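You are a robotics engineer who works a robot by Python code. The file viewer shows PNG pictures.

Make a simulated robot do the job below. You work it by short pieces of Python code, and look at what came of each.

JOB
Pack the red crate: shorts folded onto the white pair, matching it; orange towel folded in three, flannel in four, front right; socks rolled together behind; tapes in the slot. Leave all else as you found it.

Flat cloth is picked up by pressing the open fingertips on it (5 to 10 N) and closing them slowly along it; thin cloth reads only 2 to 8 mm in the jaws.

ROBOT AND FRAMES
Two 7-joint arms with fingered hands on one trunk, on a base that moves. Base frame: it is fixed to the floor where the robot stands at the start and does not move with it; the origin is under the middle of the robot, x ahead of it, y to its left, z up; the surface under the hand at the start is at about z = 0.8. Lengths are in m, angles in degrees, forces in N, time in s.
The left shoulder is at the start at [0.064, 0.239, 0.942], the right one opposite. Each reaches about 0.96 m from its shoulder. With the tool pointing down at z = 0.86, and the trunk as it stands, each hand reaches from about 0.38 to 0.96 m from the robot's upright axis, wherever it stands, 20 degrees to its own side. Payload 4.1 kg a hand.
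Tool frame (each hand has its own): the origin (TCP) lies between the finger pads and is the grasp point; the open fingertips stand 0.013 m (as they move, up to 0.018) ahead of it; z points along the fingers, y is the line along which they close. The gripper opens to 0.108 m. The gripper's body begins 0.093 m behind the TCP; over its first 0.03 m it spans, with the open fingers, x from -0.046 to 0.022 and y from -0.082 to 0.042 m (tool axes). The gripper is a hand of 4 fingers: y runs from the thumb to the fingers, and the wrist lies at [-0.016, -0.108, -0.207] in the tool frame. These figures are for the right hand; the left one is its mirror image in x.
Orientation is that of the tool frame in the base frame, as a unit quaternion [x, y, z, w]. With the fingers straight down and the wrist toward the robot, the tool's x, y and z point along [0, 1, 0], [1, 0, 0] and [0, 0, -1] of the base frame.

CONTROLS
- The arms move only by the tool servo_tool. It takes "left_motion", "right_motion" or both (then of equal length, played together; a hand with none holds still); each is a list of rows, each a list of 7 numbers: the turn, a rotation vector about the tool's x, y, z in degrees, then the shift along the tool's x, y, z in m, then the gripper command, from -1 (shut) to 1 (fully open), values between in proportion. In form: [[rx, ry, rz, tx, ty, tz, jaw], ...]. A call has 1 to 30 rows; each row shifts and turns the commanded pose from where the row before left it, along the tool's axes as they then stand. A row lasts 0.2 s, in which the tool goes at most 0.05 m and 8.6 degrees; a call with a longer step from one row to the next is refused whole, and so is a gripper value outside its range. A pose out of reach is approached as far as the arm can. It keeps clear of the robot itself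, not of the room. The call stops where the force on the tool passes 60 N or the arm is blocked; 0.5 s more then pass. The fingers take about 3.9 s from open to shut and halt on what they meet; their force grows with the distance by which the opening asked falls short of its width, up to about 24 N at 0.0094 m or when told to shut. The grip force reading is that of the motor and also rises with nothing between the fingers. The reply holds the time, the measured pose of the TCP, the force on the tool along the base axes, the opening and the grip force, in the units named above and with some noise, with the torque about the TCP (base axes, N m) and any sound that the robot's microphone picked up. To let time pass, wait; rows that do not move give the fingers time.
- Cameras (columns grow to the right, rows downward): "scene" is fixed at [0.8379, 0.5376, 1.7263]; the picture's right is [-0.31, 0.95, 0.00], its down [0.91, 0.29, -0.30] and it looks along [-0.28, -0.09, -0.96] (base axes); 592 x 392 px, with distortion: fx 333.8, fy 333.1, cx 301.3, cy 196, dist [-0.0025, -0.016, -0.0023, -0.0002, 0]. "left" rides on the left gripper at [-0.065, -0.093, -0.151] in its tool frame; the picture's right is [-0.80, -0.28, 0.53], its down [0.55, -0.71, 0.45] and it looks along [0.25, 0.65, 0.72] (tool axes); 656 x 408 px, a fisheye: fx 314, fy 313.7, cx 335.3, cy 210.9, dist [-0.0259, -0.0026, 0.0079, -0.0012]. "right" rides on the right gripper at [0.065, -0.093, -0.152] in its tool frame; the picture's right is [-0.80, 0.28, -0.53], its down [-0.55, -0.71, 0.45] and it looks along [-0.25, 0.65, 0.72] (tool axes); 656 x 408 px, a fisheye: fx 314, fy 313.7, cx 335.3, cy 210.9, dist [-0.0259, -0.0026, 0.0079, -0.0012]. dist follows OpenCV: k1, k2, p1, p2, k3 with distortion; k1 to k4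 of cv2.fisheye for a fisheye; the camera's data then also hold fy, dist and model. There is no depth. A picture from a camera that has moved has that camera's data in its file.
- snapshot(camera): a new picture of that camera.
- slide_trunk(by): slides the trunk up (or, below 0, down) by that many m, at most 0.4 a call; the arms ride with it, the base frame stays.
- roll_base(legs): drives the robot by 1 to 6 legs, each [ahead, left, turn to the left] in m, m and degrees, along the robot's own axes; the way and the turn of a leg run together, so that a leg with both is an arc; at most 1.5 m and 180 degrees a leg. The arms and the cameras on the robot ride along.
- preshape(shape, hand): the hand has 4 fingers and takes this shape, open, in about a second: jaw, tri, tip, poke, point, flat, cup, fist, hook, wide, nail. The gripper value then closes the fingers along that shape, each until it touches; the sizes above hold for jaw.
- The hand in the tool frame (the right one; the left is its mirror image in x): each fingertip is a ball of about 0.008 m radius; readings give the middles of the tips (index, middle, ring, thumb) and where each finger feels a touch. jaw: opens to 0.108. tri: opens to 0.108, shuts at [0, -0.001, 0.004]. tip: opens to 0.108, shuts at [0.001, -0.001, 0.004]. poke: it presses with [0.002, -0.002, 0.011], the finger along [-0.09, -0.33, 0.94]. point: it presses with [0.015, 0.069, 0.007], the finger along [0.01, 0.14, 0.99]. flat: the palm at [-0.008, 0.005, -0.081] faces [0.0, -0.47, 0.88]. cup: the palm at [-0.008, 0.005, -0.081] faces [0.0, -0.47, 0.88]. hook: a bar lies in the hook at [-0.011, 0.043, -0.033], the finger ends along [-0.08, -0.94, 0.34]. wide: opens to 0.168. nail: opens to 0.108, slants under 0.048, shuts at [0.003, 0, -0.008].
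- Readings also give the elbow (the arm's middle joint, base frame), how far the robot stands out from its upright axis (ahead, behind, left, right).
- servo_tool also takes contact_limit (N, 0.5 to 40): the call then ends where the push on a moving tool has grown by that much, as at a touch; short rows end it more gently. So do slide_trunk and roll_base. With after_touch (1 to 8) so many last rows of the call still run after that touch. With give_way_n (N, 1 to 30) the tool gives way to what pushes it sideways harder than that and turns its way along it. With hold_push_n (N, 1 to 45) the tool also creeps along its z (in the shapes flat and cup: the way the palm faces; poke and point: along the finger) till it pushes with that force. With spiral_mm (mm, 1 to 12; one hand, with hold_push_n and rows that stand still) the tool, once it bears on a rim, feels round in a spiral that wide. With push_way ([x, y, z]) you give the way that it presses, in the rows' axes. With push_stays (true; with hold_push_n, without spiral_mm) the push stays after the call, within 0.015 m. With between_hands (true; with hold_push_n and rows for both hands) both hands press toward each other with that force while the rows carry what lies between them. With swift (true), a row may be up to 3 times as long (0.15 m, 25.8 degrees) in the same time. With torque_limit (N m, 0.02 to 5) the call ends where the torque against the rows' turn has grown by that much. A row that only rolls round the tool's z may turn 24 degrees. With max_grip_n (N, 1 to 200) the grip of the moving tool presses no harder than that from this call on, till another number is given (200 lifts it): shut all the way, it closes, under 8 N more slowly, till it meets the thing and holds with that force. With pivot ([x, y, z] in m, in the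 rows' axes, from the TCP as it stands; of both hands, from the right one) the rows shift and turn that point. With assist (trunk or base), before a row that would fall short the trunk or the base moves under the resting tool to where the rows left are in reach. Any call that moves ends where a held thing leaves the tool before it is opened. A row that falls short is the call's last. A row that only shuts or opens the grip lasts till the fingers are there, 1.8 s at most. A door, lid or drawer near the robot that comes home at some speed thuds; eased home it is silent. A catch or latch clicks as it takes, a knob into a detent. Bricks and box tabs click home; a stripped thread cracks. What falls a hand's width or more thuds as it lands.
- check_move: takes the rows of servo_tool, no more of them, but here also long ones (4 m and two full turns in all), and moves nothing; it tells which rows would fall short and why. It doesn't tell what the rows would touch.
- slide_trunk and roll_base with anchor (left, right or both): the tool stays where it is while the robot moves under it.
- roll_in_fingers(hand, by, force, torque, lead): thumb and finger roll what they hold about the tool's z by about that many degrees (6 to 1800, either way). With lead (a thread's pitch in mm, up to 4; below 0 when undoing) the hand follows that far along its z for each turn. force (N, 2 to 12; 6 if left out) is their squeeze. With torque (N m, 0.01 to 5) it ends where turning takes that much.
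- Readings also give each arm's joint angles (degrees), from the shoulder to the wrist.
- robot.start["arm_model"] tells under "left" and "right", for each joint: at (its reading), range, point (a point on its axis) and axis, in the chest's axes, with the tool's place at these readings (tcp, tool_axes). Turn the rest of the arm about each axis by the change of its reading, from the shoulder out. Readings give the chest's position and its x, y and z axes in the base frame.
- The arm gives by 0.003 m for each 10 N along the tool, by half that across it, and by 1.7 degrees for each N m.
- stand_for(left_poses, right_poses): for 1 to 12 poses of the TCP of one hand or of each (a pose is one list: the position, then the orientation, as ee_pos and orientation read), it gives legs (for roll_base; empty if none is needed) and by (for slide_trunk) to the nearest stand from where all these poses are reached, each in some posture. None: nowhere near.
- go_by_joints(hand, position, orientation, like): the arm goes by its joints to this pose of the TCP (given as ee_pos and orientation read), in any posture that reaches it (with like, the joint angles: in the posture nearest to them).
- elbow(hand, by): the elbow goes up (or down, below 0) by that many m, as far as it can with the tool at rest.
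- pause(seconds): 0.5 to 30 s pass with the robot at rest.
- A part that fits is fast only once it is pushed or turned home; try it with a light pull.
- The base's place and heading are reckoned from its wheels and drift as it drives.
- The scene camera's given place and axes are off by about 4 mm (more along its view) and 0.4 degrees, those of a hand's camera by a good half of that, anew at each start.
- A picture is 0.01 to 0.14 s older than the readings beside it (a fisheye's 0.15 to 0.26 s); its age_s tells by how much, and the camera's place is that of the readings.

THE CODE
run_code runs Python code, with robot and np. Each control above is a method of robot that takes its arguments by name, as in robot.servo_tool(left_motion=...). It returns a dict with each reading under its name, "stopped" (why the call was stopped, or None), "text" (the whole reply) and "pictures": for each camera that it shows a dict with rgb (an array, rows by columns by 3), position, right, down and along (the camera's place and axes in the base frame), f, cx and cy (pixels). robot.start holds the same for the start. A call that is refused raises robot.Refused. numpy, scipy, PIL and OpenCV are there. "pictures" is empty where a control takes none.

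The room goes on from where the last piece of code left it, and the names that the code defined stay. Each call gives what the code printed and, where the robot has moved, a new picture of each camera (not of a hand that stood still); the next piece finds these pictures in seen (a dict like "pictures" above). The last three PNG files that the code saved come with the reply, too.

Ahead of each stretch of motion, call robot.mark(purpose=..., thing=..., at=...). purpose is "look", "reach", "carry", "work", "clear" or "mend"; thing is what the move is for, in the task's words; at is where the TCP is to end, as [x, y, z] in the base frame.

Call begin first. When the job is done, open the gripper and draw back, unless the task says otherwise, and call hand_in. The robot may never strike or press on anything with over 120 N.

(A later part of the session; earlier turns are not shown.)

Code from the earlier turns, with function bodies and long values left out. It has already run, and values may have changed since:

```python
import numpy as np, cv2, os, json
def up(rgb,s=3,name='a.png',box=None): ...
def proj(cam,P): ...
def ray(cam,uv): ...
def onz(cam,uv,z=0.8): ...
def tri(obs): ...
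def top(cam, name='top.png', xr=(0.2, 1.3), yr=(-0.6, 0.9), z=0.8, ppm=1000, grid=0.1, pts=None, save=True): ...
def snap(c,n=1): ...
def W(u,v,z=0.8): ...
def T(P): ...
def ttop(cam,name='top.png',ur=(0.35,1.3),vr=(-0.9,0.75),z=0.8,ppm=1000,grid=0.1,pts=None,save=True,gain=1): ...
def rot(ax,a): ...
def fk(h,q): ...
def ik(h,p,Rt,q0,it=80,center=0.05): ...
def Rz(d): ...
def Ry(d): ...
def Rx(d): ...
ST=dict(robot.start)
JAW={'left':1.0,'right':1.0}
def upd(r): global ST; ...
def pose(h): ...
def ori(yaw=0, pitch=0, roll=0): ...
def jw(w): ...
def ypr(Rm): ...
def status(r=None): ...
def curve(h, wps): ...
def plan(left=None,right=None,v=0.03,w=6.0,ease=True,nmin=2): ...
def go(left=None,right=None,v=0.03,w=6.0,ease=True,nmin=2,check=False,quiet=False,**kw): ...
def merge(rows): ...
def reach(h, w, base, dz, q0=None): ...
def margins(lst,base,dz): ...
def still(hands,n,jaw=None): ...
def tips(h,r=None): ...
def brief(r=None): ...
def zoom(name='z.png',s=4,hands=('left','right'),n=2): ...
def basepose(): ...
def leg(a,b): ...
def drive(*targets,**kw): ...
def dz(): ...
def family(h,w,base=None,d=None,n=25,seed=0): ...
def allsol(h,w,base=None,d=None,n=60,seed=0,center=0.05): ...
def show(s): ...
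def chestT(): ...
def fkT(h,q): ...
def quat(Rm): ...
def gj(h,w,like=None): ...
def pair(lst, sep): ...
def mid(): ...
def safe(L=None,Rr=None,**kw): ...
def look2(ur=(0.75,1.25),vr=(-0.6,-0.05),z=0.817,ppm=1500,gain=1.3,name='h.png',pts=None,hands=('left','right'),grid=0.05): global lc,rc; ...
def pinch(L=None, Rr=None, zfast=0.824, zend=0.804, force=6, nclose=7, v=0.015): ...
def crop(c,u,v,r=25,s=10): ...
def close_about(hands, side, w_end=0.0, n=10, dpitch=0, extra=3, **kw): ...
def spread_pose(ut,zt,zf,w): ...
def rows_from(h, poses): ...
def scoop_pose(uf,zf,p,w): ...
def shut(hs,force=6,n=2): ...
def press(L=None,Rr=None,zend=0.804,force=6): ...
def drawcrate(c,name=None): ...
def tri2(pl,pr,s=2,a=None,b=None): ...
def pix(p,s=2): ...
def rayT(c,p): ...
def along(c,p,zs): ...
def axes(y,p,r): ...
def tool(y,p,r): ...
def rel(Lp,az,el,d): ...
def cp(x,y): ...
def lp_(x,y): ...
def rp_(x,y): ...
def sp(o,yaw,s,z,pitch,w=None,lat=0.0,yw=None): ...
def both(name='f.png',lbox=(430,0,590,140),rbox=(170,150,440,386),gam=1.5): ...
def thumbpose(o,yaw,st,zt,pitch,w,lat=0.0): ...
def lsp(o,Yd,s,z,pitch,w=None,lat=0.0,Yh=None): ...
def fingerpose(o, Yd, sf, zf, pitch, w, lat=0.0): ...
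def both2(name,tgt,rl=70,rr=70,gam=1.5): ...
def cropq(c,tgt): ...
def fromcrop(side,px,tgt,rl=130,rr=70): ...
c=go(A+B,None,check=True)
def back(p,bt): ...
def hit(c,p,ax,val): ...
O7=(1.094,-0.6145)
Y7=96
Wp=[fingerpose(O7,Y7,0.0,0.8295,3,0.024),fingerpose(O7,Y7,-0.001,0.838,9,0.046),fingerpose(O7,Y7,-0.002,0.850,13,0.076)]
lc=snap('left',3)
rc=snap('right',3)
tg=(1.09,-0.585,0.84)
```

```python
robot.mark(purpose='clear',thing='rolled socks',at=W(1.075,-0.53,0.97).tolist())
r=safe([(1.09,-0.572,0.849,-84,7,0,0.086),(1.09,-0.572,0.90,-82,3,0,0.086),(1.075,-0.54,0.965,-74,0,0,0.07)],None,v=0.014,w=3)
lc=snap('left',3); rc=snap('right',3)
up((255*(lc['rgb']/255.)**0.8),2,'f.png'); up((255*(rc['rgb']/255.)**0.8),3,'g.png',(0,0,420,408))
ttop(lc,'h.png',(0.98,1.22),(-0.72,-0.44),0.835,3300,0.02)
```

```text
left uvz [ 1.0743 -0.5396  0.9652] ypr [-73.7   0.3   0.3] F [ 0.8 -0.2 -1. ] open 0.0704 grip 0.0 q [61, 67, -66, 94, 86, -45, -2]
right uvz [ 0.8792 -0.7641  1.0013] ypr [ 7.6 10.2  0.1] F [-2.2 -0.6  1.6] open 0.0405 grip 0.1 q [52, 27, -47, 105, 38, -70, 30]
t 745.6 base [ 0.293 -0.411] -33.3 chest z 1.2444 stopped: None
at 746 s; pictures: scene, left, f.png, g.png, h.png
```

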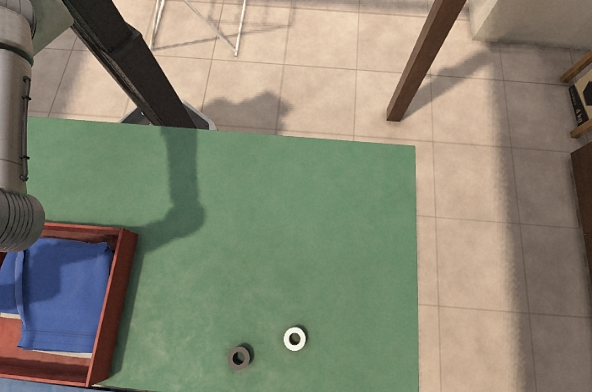

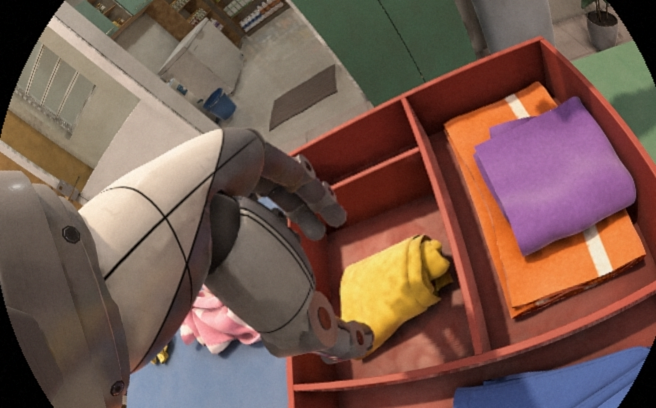

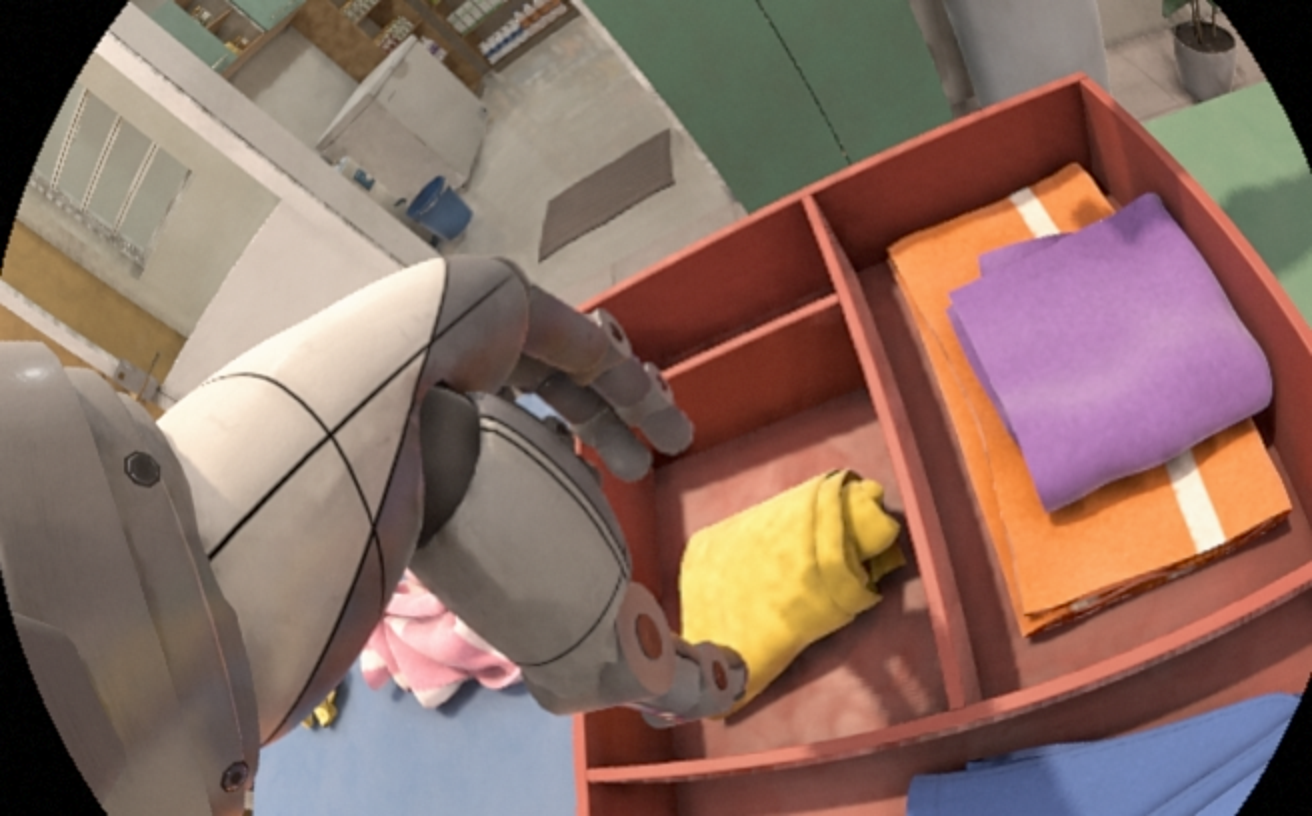

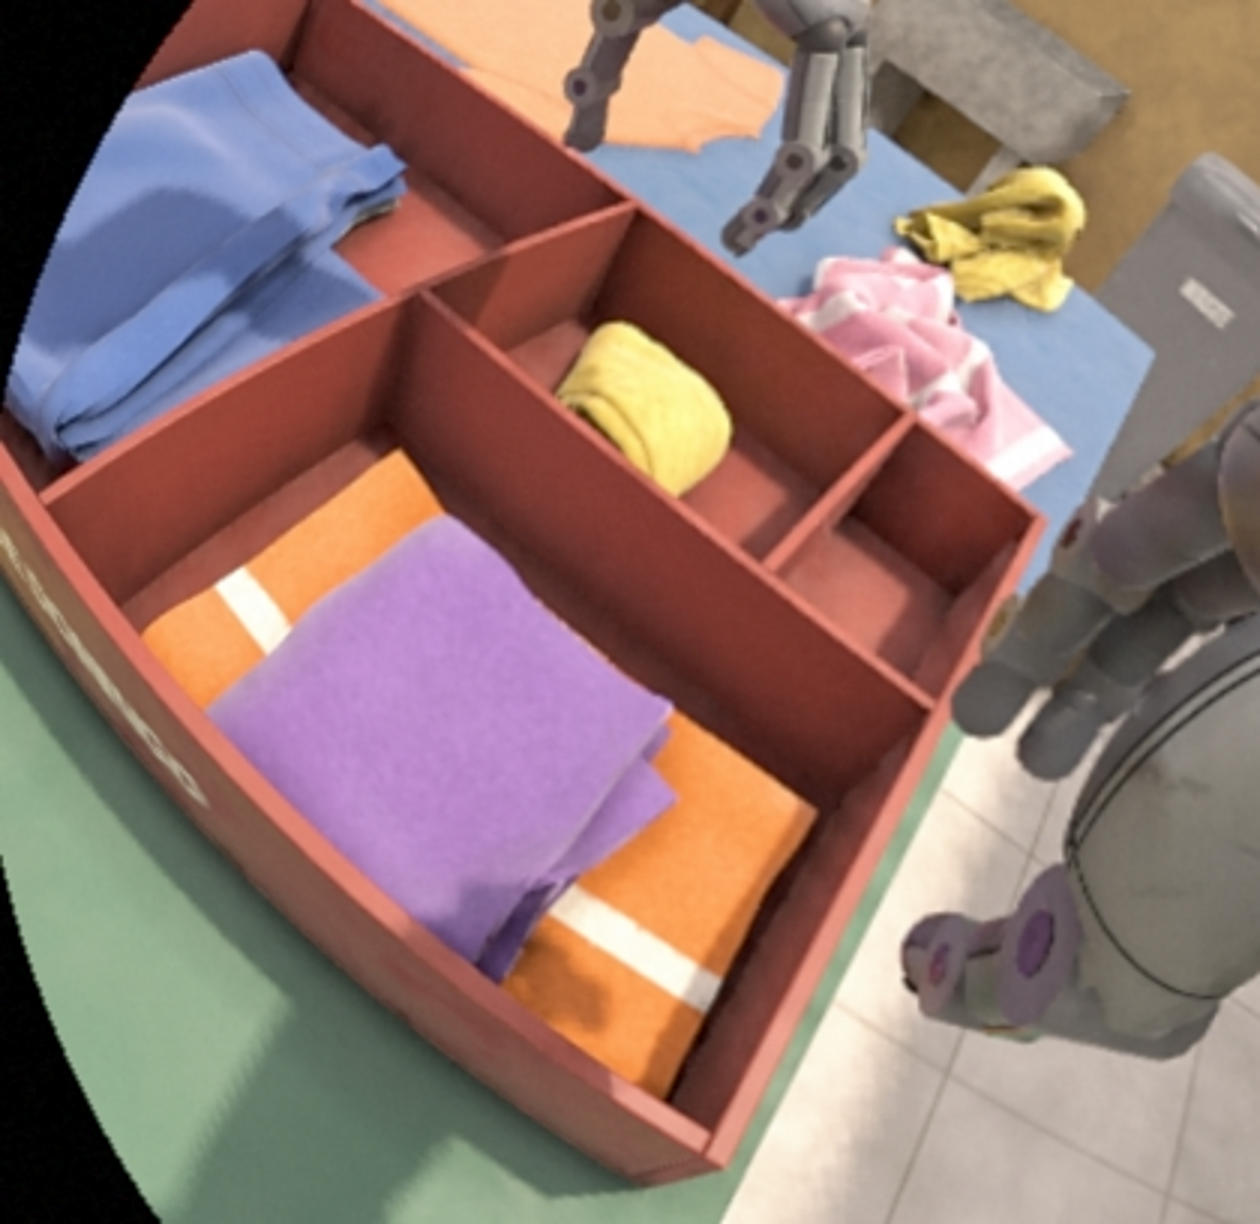

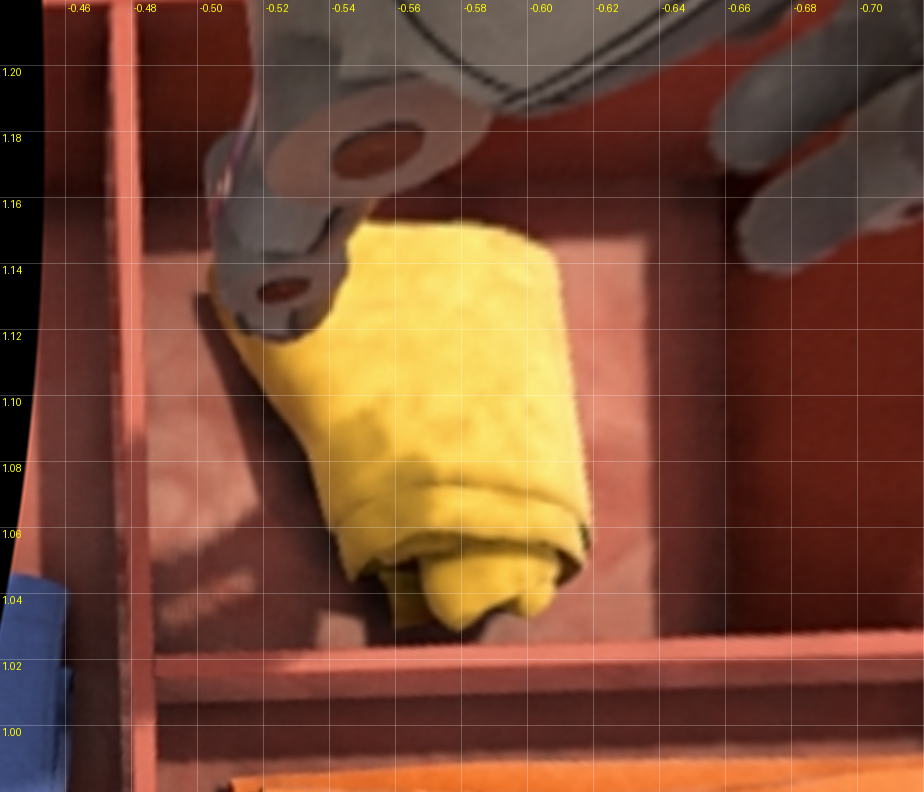

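```python
sc=snap('scene',8)
ttop(sc,'h.png',(0.97,1.15),(0.13,0.39),0.828,4000,0.02)
print('pick')
for b in ((0.30,0.10,0),(0.30,0.15,0),(0.33,0.15,0),(0.30,0.20,0),(0.30,0.1,10)):
    print(b,margins([('left',(1.05,0.323,0.825,-12,-10,0)),('left',(1.05,0.323,0.825,-12,15,0)),('right',(1.107,0.197,0.825,12,15,0)),('right',(1.107,0.197,0.825,12,-10,0))],b,0.3))
print('slot')
for b in ((0.33,-0.45,-10),(0.33,-0.45,-15),(0.33,-0.45,-20),(0.33,-0.45,-25),(0.33,-0.45,-30),(0.35,-0.44,-20)):
  for tr in (0.3,0.22):
    print(b,tr,margins([('left',(1.075,-0.725,0.835,-12,-10,0)),('right',(1.135,-0.72,0.835,12,15,0)),('right',(1.075,-0.72,0.835,12,-10,0)),('left',(1.135,-0.725,0.835,-12,15,0))],b,tr))
print(robot.start['text'][:1500] if 'text' in robot.start else robot.start.keys())
```

```text
pick
(0.3, 0.1, 0) [62, 57, 27, -36]
(0.3, 0.15, 0) [60, 57, 33, -3]
(0.33, 0.15, 0) [58, 50, 36, 30]
(0.3, 0.2, 0) [57, 58, 39, 31]
(0.3, 0.1, 10) [50, 57, 40, 36]
slot
(0.33, -0.45, -10) 0.3 [-24, 51, 54, -3]
(0.33, -0.45, -10) 0.22 [16, 57, 54, 22]
(0.33, -0.45, -15) 0.3 [21, 44, 45, 23]
(0.33, -0.45, -15) 0.22 [30, 50, 51, 31]
(0.33, -0.45, -20) 0.3 [33, 36, 35, 33]
(0.33, -0.45, -20) 0.22 [40, 42, 42, 39]
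(0.33, -0.45, -25) 0.3 [43, 26, 18, 41]
(0.33, -0.45, -25) 0.22 [45, 34, 32, 47]
(0.33, -0.45, -30) 0.3 [48, -22, -38, 48]
(0.33, -0.45, -30) 0.22 [44, 24, -5, 47]
(0.35, -0.44, -20) 0.3 [34, 40, 41, 33]
(0.35, -0.44, -20) 0.22 [40, 46, 46, 39]
t: 0.0
left_ee_pos: [0.399, 0.544, 0.937]
left_orientation: [0.707, 0.707, -0.001, -0.001]
left_force: [0.0, 0.0, 0.0]
left_ft_torque: [0.0, 0.0, 0.0]
left_opening: 0.1074
left_finger_force: 0.0
left_shape: jaw
left_fingertips: [[-0.0088, 0.0613, 0.0036], [0.0094, 0.0618, 0.0043], [0.0281, 0.0624, 0.0001], [0.0066, -0.0607, 0.002]]
left_joint angles: [-16.3, 81.9, 58.6, 127.0, 92.3, -95.9, 27.1]
left_elbow: [0.041, 0.622, 0.916]
right_ee_pos: [0.554, 0.097, 1.011]
right_orientation: [0.707, 0.707, 0.0, -0.001]
right_force: [0.0, 0.0, 0.0]
right_ft_torque: [0.0, 0.0, 0.0]
right_opening: 0.1078
right_finger_force: 0.2
right_shape: jaw
right_fingertips: [[0.0088, 0.0603, 0.0043], [-0.0102, 0.0619, 0.0035], [-0.0288, 0.0622, -0.0005], [-0.0067, -0.061, 0.001]]
right_joint angles: [114.1, 31.7, -62.6, 83.8, -101.0, 99.0, -105.1]
right_elbow: [0.429, -0.247, 1.151]
trunk travel left (down, up): [-0.448, 0.492]
robot x, y, heading: [0.0009, 0.0, 0.0]
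stands out: [0.64, 0.29, 0.69, 0.32]
chest position: [0.0028, 0.0022, 0.9411]
chest axes: [[1.0, 0.0, -0.0029], [0.0, 1.0, -0.0024], [0.0029, 0.0024, 1.0]]
at 746 s; pictures: h.png
```

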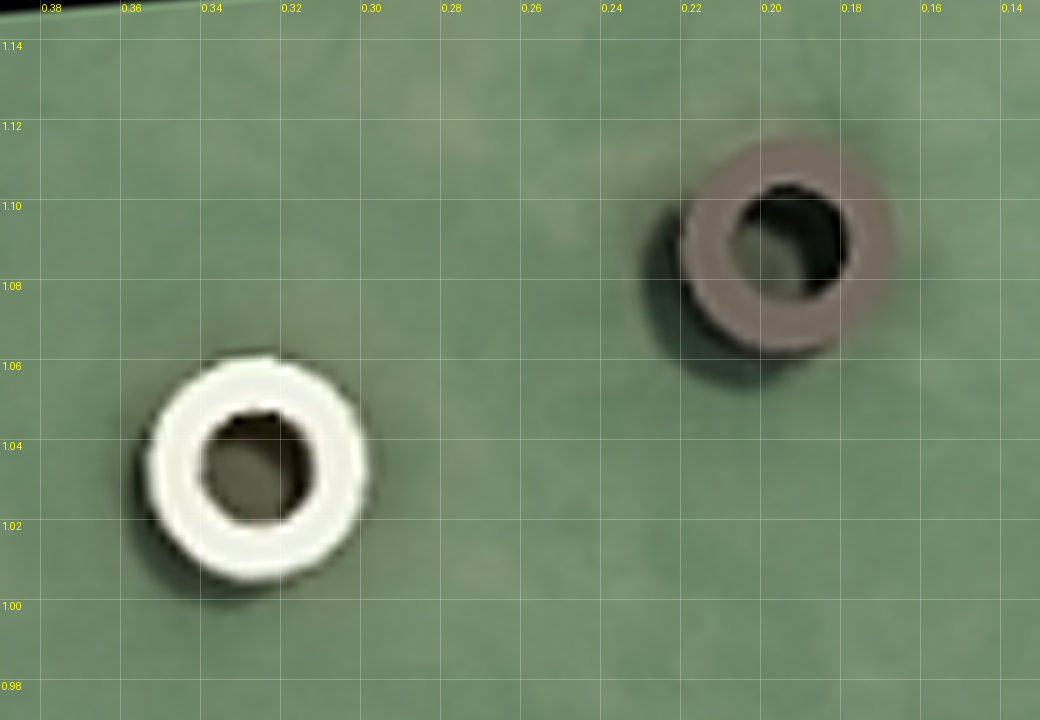

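```python
up(sc['rgb'],4,'f.png',(40,0,260,150))
b=basepose()
for p in ((150,121),(196,126),(140,45),(97,45)):
    o,d=rayT(sc,p); dd=d[:2]/np.linalg.norm(d[:2]); n=np.array([-dd[1],dd[0]])
    t=(np.array(b[:2])-o[:2])@dd
    print(p, round(float((o[:2]-np.array(b[:2]))@n),3), n.round(2), 'z there', round(float(o[2]+d[2]/np.linalg.norm(d[:2])*t),2))
```

```text
(150, 121) -0.047 [ 0.72 -0.69] z there 0.45
(196, 126) -0.204 [ 0.61 -0.8 ] z there 0.26
(140, 45) -0.184 [ 0.62 -0.78] z there 0.82
(97, 45) -0.073 [ 0.71 -0.71] z there 0.88
at 746 s; pictures: f.png
```

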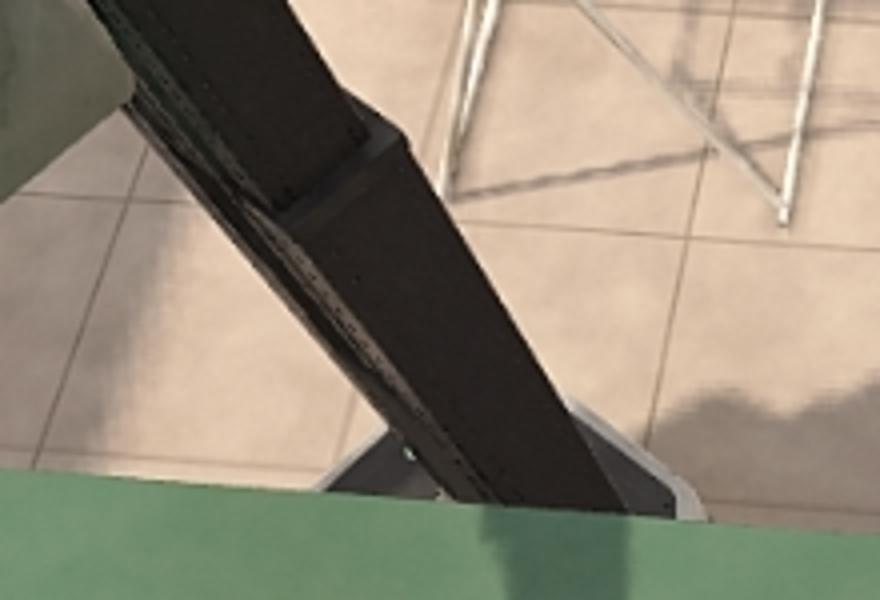

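```python
def toolpt(px,tcp,ypr,xl,tg=(1.09,-0.585,0.84)):
    o,d=rayT(rc,fromcrop('r',px,tg,170,70))
    Rm=ori(*ypr); ax=[T(W(*tcp)+Rm[:,i])-np.array(tcp) for i in range(3)]
    A=np.array(ax); ol=A@(o-np.array(tcp)); dl=A@d
    return (ol+dl*(xl-ol[0])/dl[0]).round(4)
tcp=(1.0923,-0.5969,0.8358);ypr=(-84.1,-1.1,0)
for nm,p,xl in (('th IP',(1250,360),-0.008),('th MCP',(1272,228),-0.01),('ix PIP',(1493,497),-0.018),('ix DIP',(1450,548),-0.017),('ix MCP',(1610,315),-0.012),('mid PIP',(1585,495),0.001)):
    print(nm,toolpt(p,tcp,ypr,xl))
tcp=(1.0899,-0.5714,0.8446);ypr=(-84.1,13,0)
for nm,p,xl in (('th IP',(1103,245),-0.006),('th MCP',(1118,118),-0.008),('ix PIP',(1452,358),-0.018),('ix DIP',(1435,462),-0.017),('ix tip',(1422,505),-0.009),('ix MCP',(1460,120),-0.012)):
    print(nm,toolpt(p,tcp,ypr,xl))
tcp=(1.0743,-0.5396,0.9652);ypr=(-73.7,0.3,0)
def toolpx(p,xl):
    o,d=rayT(rc,p); Rm=ori(*ypr); A=np.array([T(W(*tcp)+Rm[:,i])-np.array(tcp) for i in range(3)])
    ol=A@(o-np.array(tcp)); dl=A@d; return (ol+dl*(xl-ol[0])/dl[0]).round(4)
for nm,p,xl in (('th tip',(583,135),0.003),('th IP',(577,86),-0.006),('th MCP',(611,12),-0.008),('ix tip',(738,238),-0.009),('ix DIP',(761,214),-0.017),('ix PIP',(796,160),-0.018),('ix MCP',(818,32),-0.012)):
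    print(nm,toolpx(((p[0]+.5)/3-.5,(p[1]+.5)/3-.5),xl))
print(ST['left_fingertips'])
```

```text
th IP [-0.008  -0.0369 -0.0158]
th MCP [-0.01   -0.0453 -0.0505]
ix PIP [-0.018   0.0307 -0.0339]
ix DIP [-0.017   0.0282 -0.0143]
ix MCP [-0.012   0.0301 -0.0846]
mid PIP [ 0.001   0.0457 -0.0346]
th IP [-0.006  -0.0556 -0.0209]
th MCP [-0.008  -0.0555 -0.0551]
ix PIP [-0.018   0.0438 -0.039 ]
ix DIP [-0.017   0.0455 -0.0121]
ix tip [-0.009   0.0418  0.0062]
ix MCP [-0.012   0.0296 -0.0877]
th tip [ 0.003  -0.0444  0.003 ]
th IP [-0.006  -0.0531 -0.0196]
th MCP [-0.008  -0.0527 -0.055 ]
ix tip [-0.009   0.0405  0.0053]
ix DIP [-0.017   0.0447 -0.0127]
ix PIP [-0.018   0.0459 -0.0399]
ix MCP [-0.012   0.0262 -0.0864]
[[-0.0093, 0.043, 0.0037], [0.0101, 0.0426, 0.004], [0.0285, 0.0431, 0.0004], [0.0049, -0.0416, 0.0027]]
at 746 s; pictures: none, as the robot has not moved
```

```python
BP=(0.31,0.17,0)
print(margins([('left',(1.053,0.322,0.83,-10,-10,0)),('right',(1.067,0.193,0.83,8,0,0)),('left',(1.0,0.34,0.95,-10,-10,0)),('right',(1.01,0.08,0.95,8,0,0))],BP,0.3))
print(margins([('left',(1.078,-0.725,0.84,-10,-10,0)),('right',(1.127,-0.72,0.84,8,0,0))],(0.35,-0.45,-19),0.3))
robot.mark(purpose='reach',thing='tapes',at=W(1.053,0.322,0.83).tolist())
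r=upd(robot.preshape(shape='tip',hand='right')); JAW['right']=1.0
print(r['right_fingertips'],r['right_opening'])
Lp=back((1.01,0.34,0.95,-10,-10,0),BP)+(0.026,); Rp=back((1.01,0.08,0.95,8,0,0),BP)+(0.026,)
print(np.round(Lp,3),np.round(Rp,3))
c=go([Lp],[Rp],check=True); print(c['text'][:300])
```

```text
[58, 39, 41, 40]
[34, 38]
[[-0.0006, 0.0574, 0.0048], [-0.0097, -0.0041, -0.0488], [-0.028, -0.0077, -0.0553], [-0.0073, -0.0599, 0.0015]] 0.1027
[ 9.72e-01 -6.53e-01  9.50e-01 -4.33e+01 -1.00e+01  0.00e+00  2.60e-02] [  0.829  -0.87    0.95  -25.3     0.      0.      0.026]
Traceback (most recent call last):
  File "code186", line 9, in <module>
    c=go([Lp],[Rp],check=True); print(c['text'][:300])
  File "code6", line 64, in go
    rows,path=plan(left,right,v,w,ease,nmin)
              ~~~~^^^^^^^^^^^^^^^^^^^^^^^^^^
  File "code6", line 37, in plan
    Ks={h:curve(h,x) for h,x in (('left',left),('right',right)) if x is not None}
          ~~~~~^^^^^
  File "code6", line 25, in curve
    p,Rm=pose(h);a=ypr(Rm)
                   ~~~^^^^
TypeError: 'tuple' object is not callable
at 746 s; pictures: scene, right
```

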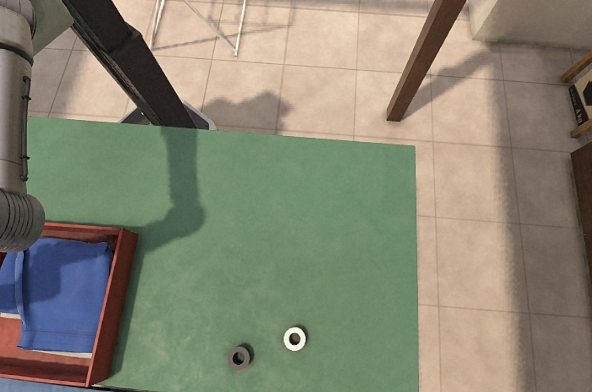

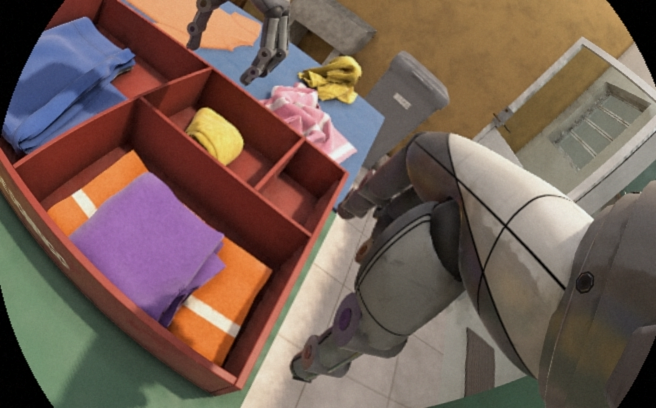

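```python
import linecache,re
src=None
for k in sorted([k for k in linecache.cache if re.fullmatch(r'code\d+',k)],key=lambda s:int(s[4:])):
    L_=linecache.getlines(k)
    for i,l in enumerate(L_):
        if l.startswith('def ypr'):
            j=i+1
            while j<len(L_) and L_[j].startswith((' ','\t')): j+=1
            src=''.join(L_[i:j])
print(src); exec(src); status()
c=go([Lp],[Rp],check=True); print(c['text'][:300])
```

```text
left uvz [ 1.074  -0.5394  0.965 ] ypr [-73.8   0.3   0.2] F [ 0.8 -0.2 -1. ] open 0.0707 grip 0.0 q [61, 67, -65, 94, 86, -45, -2]
right uvz [ 0.8793 -0.7641  1.0014] ypr [ 7.6 10.2  0.1] F [-2.3 -0.7  1.6] open 0.1027 grip 0.1 q [52, 27, -47, 105, 38, -70, 30]
t 746.5 base [ 0.293 -0.411] -33.3 chest z 1.2444 stopped: None
every row is in reach
left fingertips at the last pose, as now bent (base frame): [[1.125, -0.447, 0.938], [1.134, -0.431, 0.938], [1.144, -0.415, 0.942], [1.059, -0.394, 0.954]]
right fingertips at the last pose, as now bent (base frame): [[1.059, -0.673, 0.945], [0.998, -0.67, 0.998], [0.99, -0.68
at 746 s; pictures: scene
```

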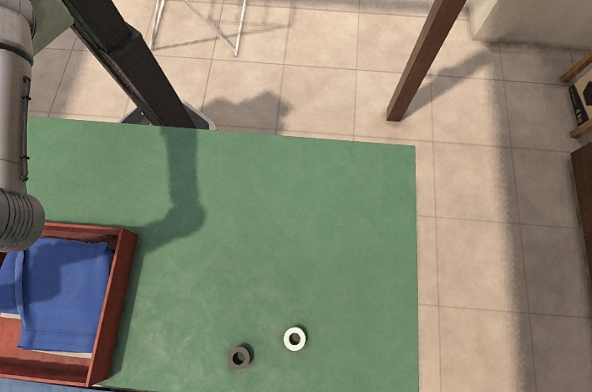

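```python
r=drive(BP)
look2((0.97,1.15),(0.13,0.39),0.83,3300,1.0,'h.png',None,('left','right'),0.02)
up(lc['rgb'],2,'f.png'); up(rc['rgb'],2,'g.png')
```

```text
left uvz [1.0344 0.4982 0.9647] ypr [-40.3   0.5   0.1] F [ 0.3  0.  -0.3] open 0.0707 grip 0.1 q [61, 67, -66, 94, 86, -45, -2]
right uvz [0.9951 0.2034 1.0013] ypr [41.  10.1  0. ] F [-1.7  0.1  1.3] open 0.1037 grip 0.1 q [52, 27, -47, 105, 38, -70, 30]
t 749.7 base [0.311 0.173] 0.3 chest z 1.2444 stopped: None
at 750 s; pictures: scene, right, left, h.png, f.png, g.png
```

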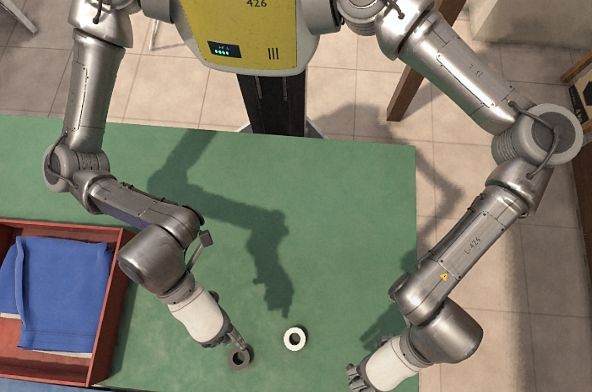

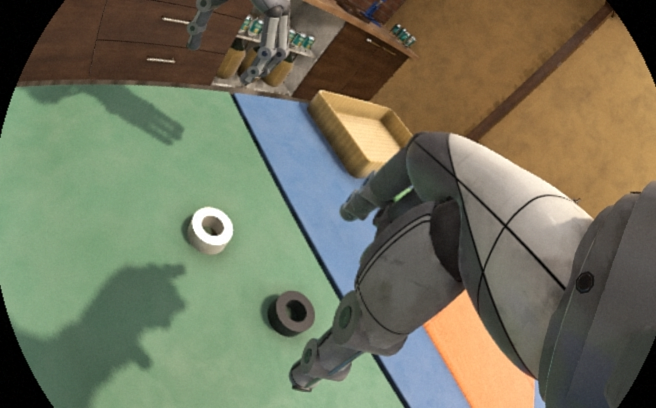

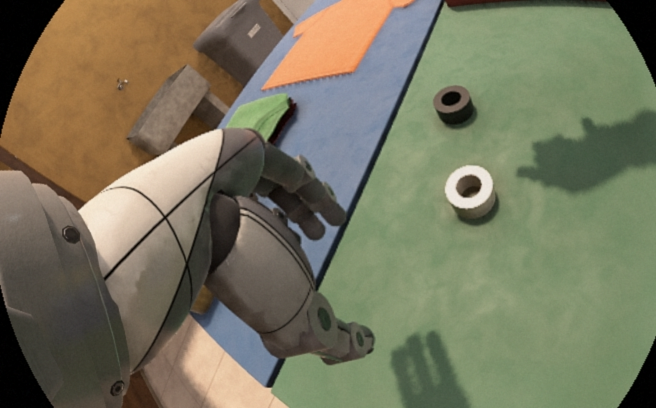

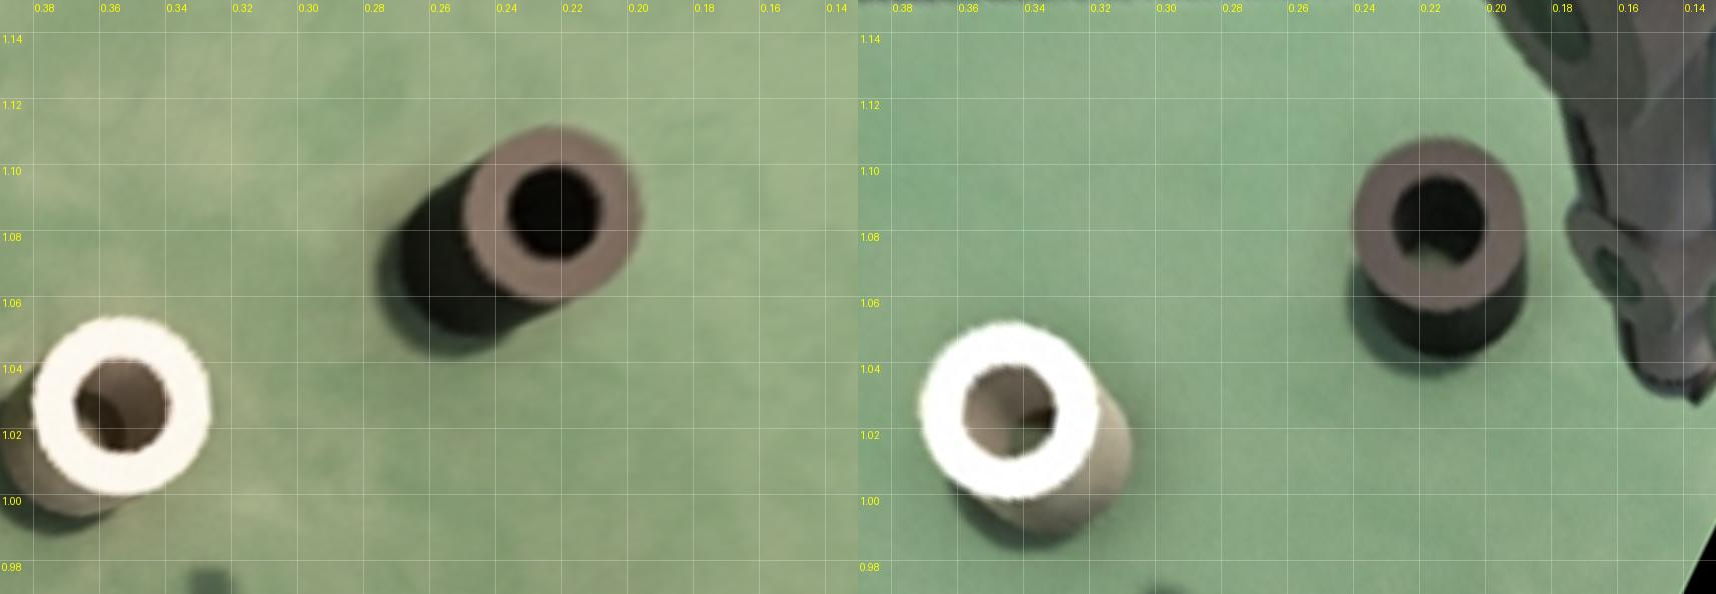

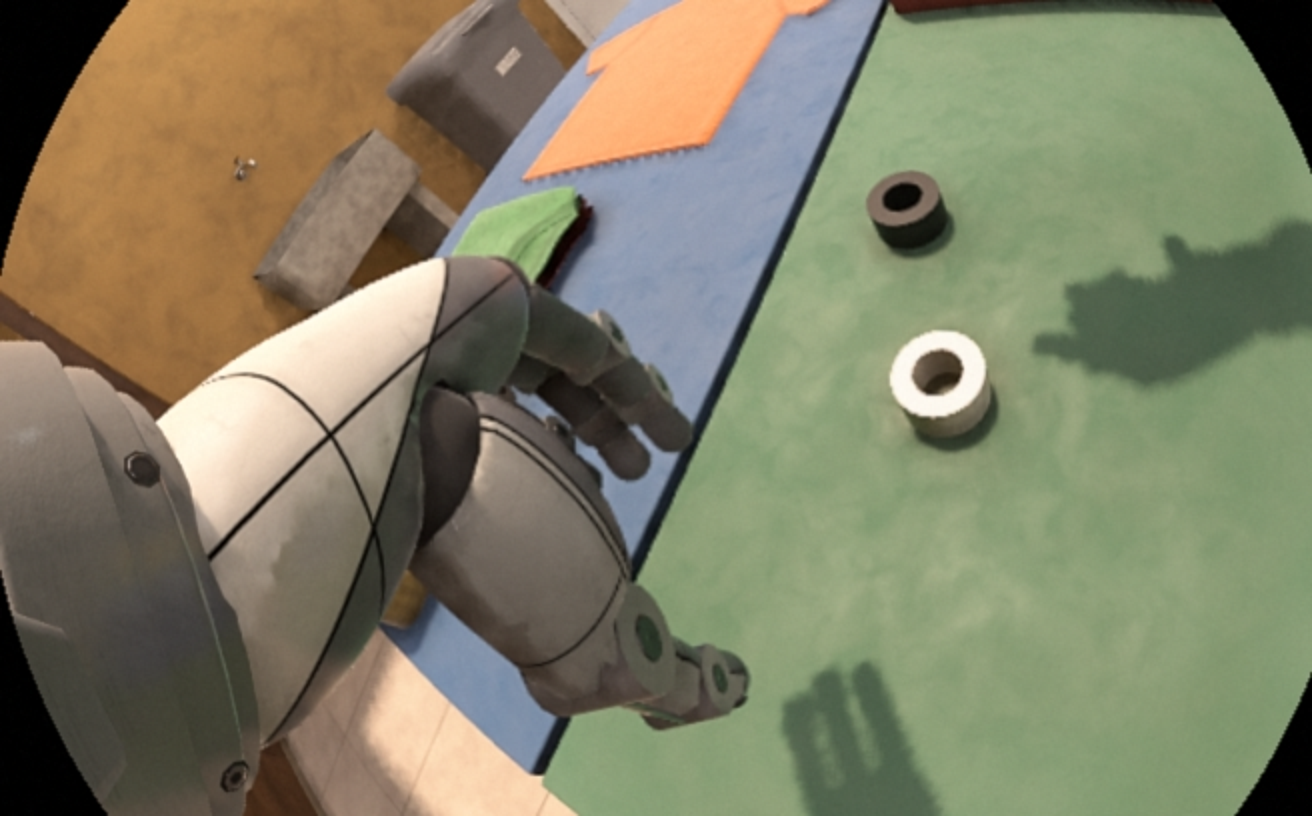

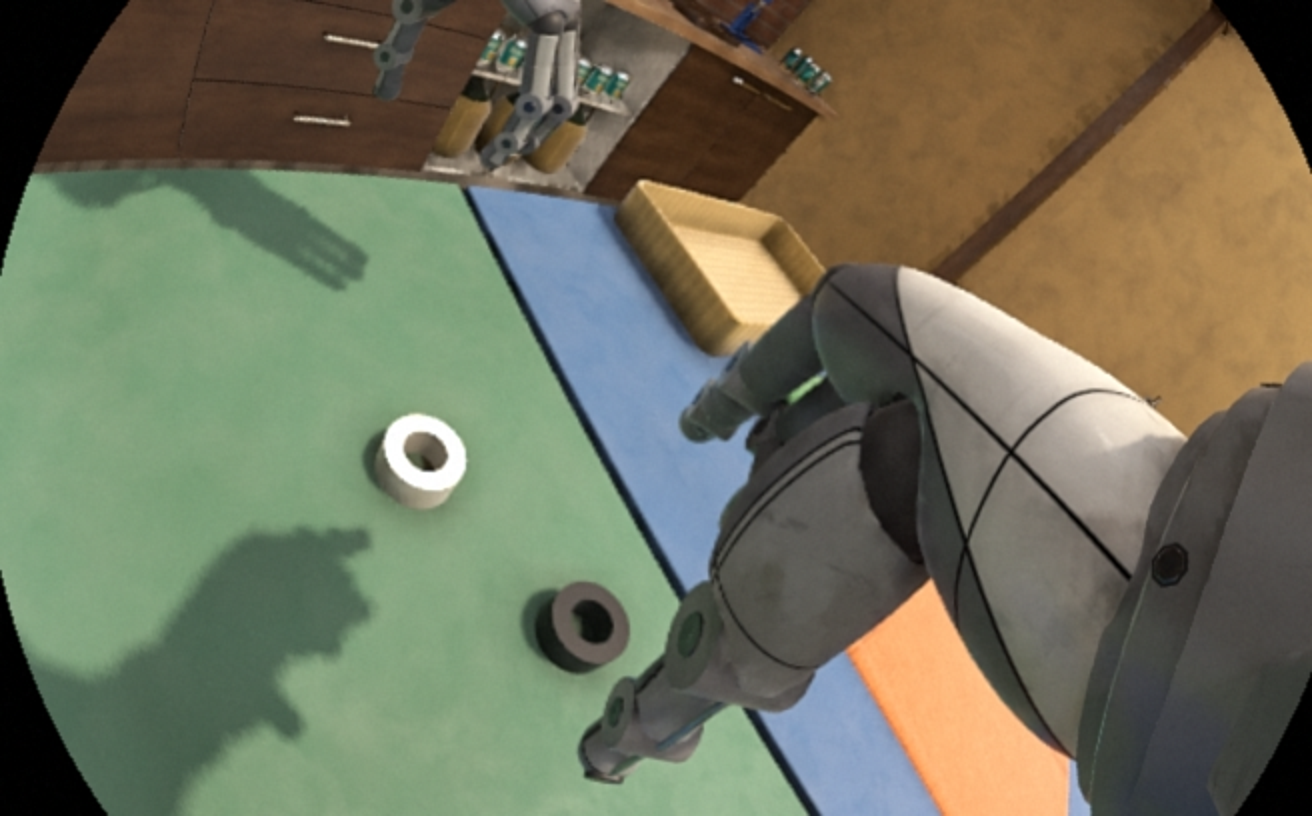

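```python
cw=np.array([1.029,0.349]); cb=np.array([1.085,0.218])
def ydir(y): return np.array([np.cos(np.radians(y)),np.sin(np.radians(y))])
yl,yr=-35,35
pl_=cw+0.0215*ydir(yl); pr_=cb-0.0205*ydir(yr)
Lw=[(pl_[0]-0.005,pl_[1]+0.03,0.90,yl,-5,0,0.03),(pl_[0],pl_[1],0.85,yl,-7,0,0.023)]
Rw=[(pr_[0]-0.015,pr_[1],0.91,yr+2,3,0,0.04),(pr_[0],pr_[1],0.85,yr,0,0,0.023)]
c=go(Lw+[(pl_[0],pl_[1],0.82,yl,-7,0,0.023)],Rw+[(pr_[0],pr_[1],0.82,yr,0,0,0.023)],check=True); print(c['text'][:400])
if c['text'].startswith('every'):
    robot.mark(purpose='reach',thing='tapes',at=W(pl_[0],pl_[1],0.82).tolist())
    r=safe(Lw,Rw,v=0.015)
    look2((0.98,1.14),(0.17,0.40),0.8245,3600,1.0,'h.png',None,('left','right'),0.01)
    up(lc['rgb'],2,'f.png'); up(rc['rgb'],2,'g.png')
    print(tips('left'),tips('right'))
```

```text
every row is in reach
left fingertips at the last pose, as now bent (base frame): [[0.98, 0.538, 0.811], [0.987, 0.556, 0.811], [0.994, 0.572, 0.815], [0.907, 0.582, 0.822]]
right fingertips at the last pose, as now bent (base frame): [[1.032, 0.482, 0.816], [0.999, 0.431, 0.87], [1.01, 0.417, 0.879], [0.959, 0.39, 0.818]]
left uvz [1.0468 0.3354 0.8505] ypr [-35.2  -6.9  -0. ] F [ 1.6 -0.1  0.4] open 0.0221 grip 0.2 q [62, 44, -74, 86, 62, -48, 24]
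right uvz [1.0687 0.2045 0.851 ] ypr [34.8  0.3 -0. ] F [-1.1 -0.6  1.1] open 0.0241 grip 0.1 q [54, 16, -53, 72, 38, -59, 24]
t 754.0 base [0.309 0.176] 0.0 chest z 1.2435 stopped: None
[[1.0583 0.3175 0.8426]
 [1.0686 0.3323 0.844 ]
 [1.0793 0.3467 0.8481]
 [1.031  0.3481 0.8501]] [[1.0837 0.2147 0.8472]
 [1.0703 0.1946 0.901 ]
 [1.0773 0.1775 0.9113]
 [1.0529 0.1933 0.8485]]
at 754 s; pictures: scene, right, left, h.png, f.png, g.png
```

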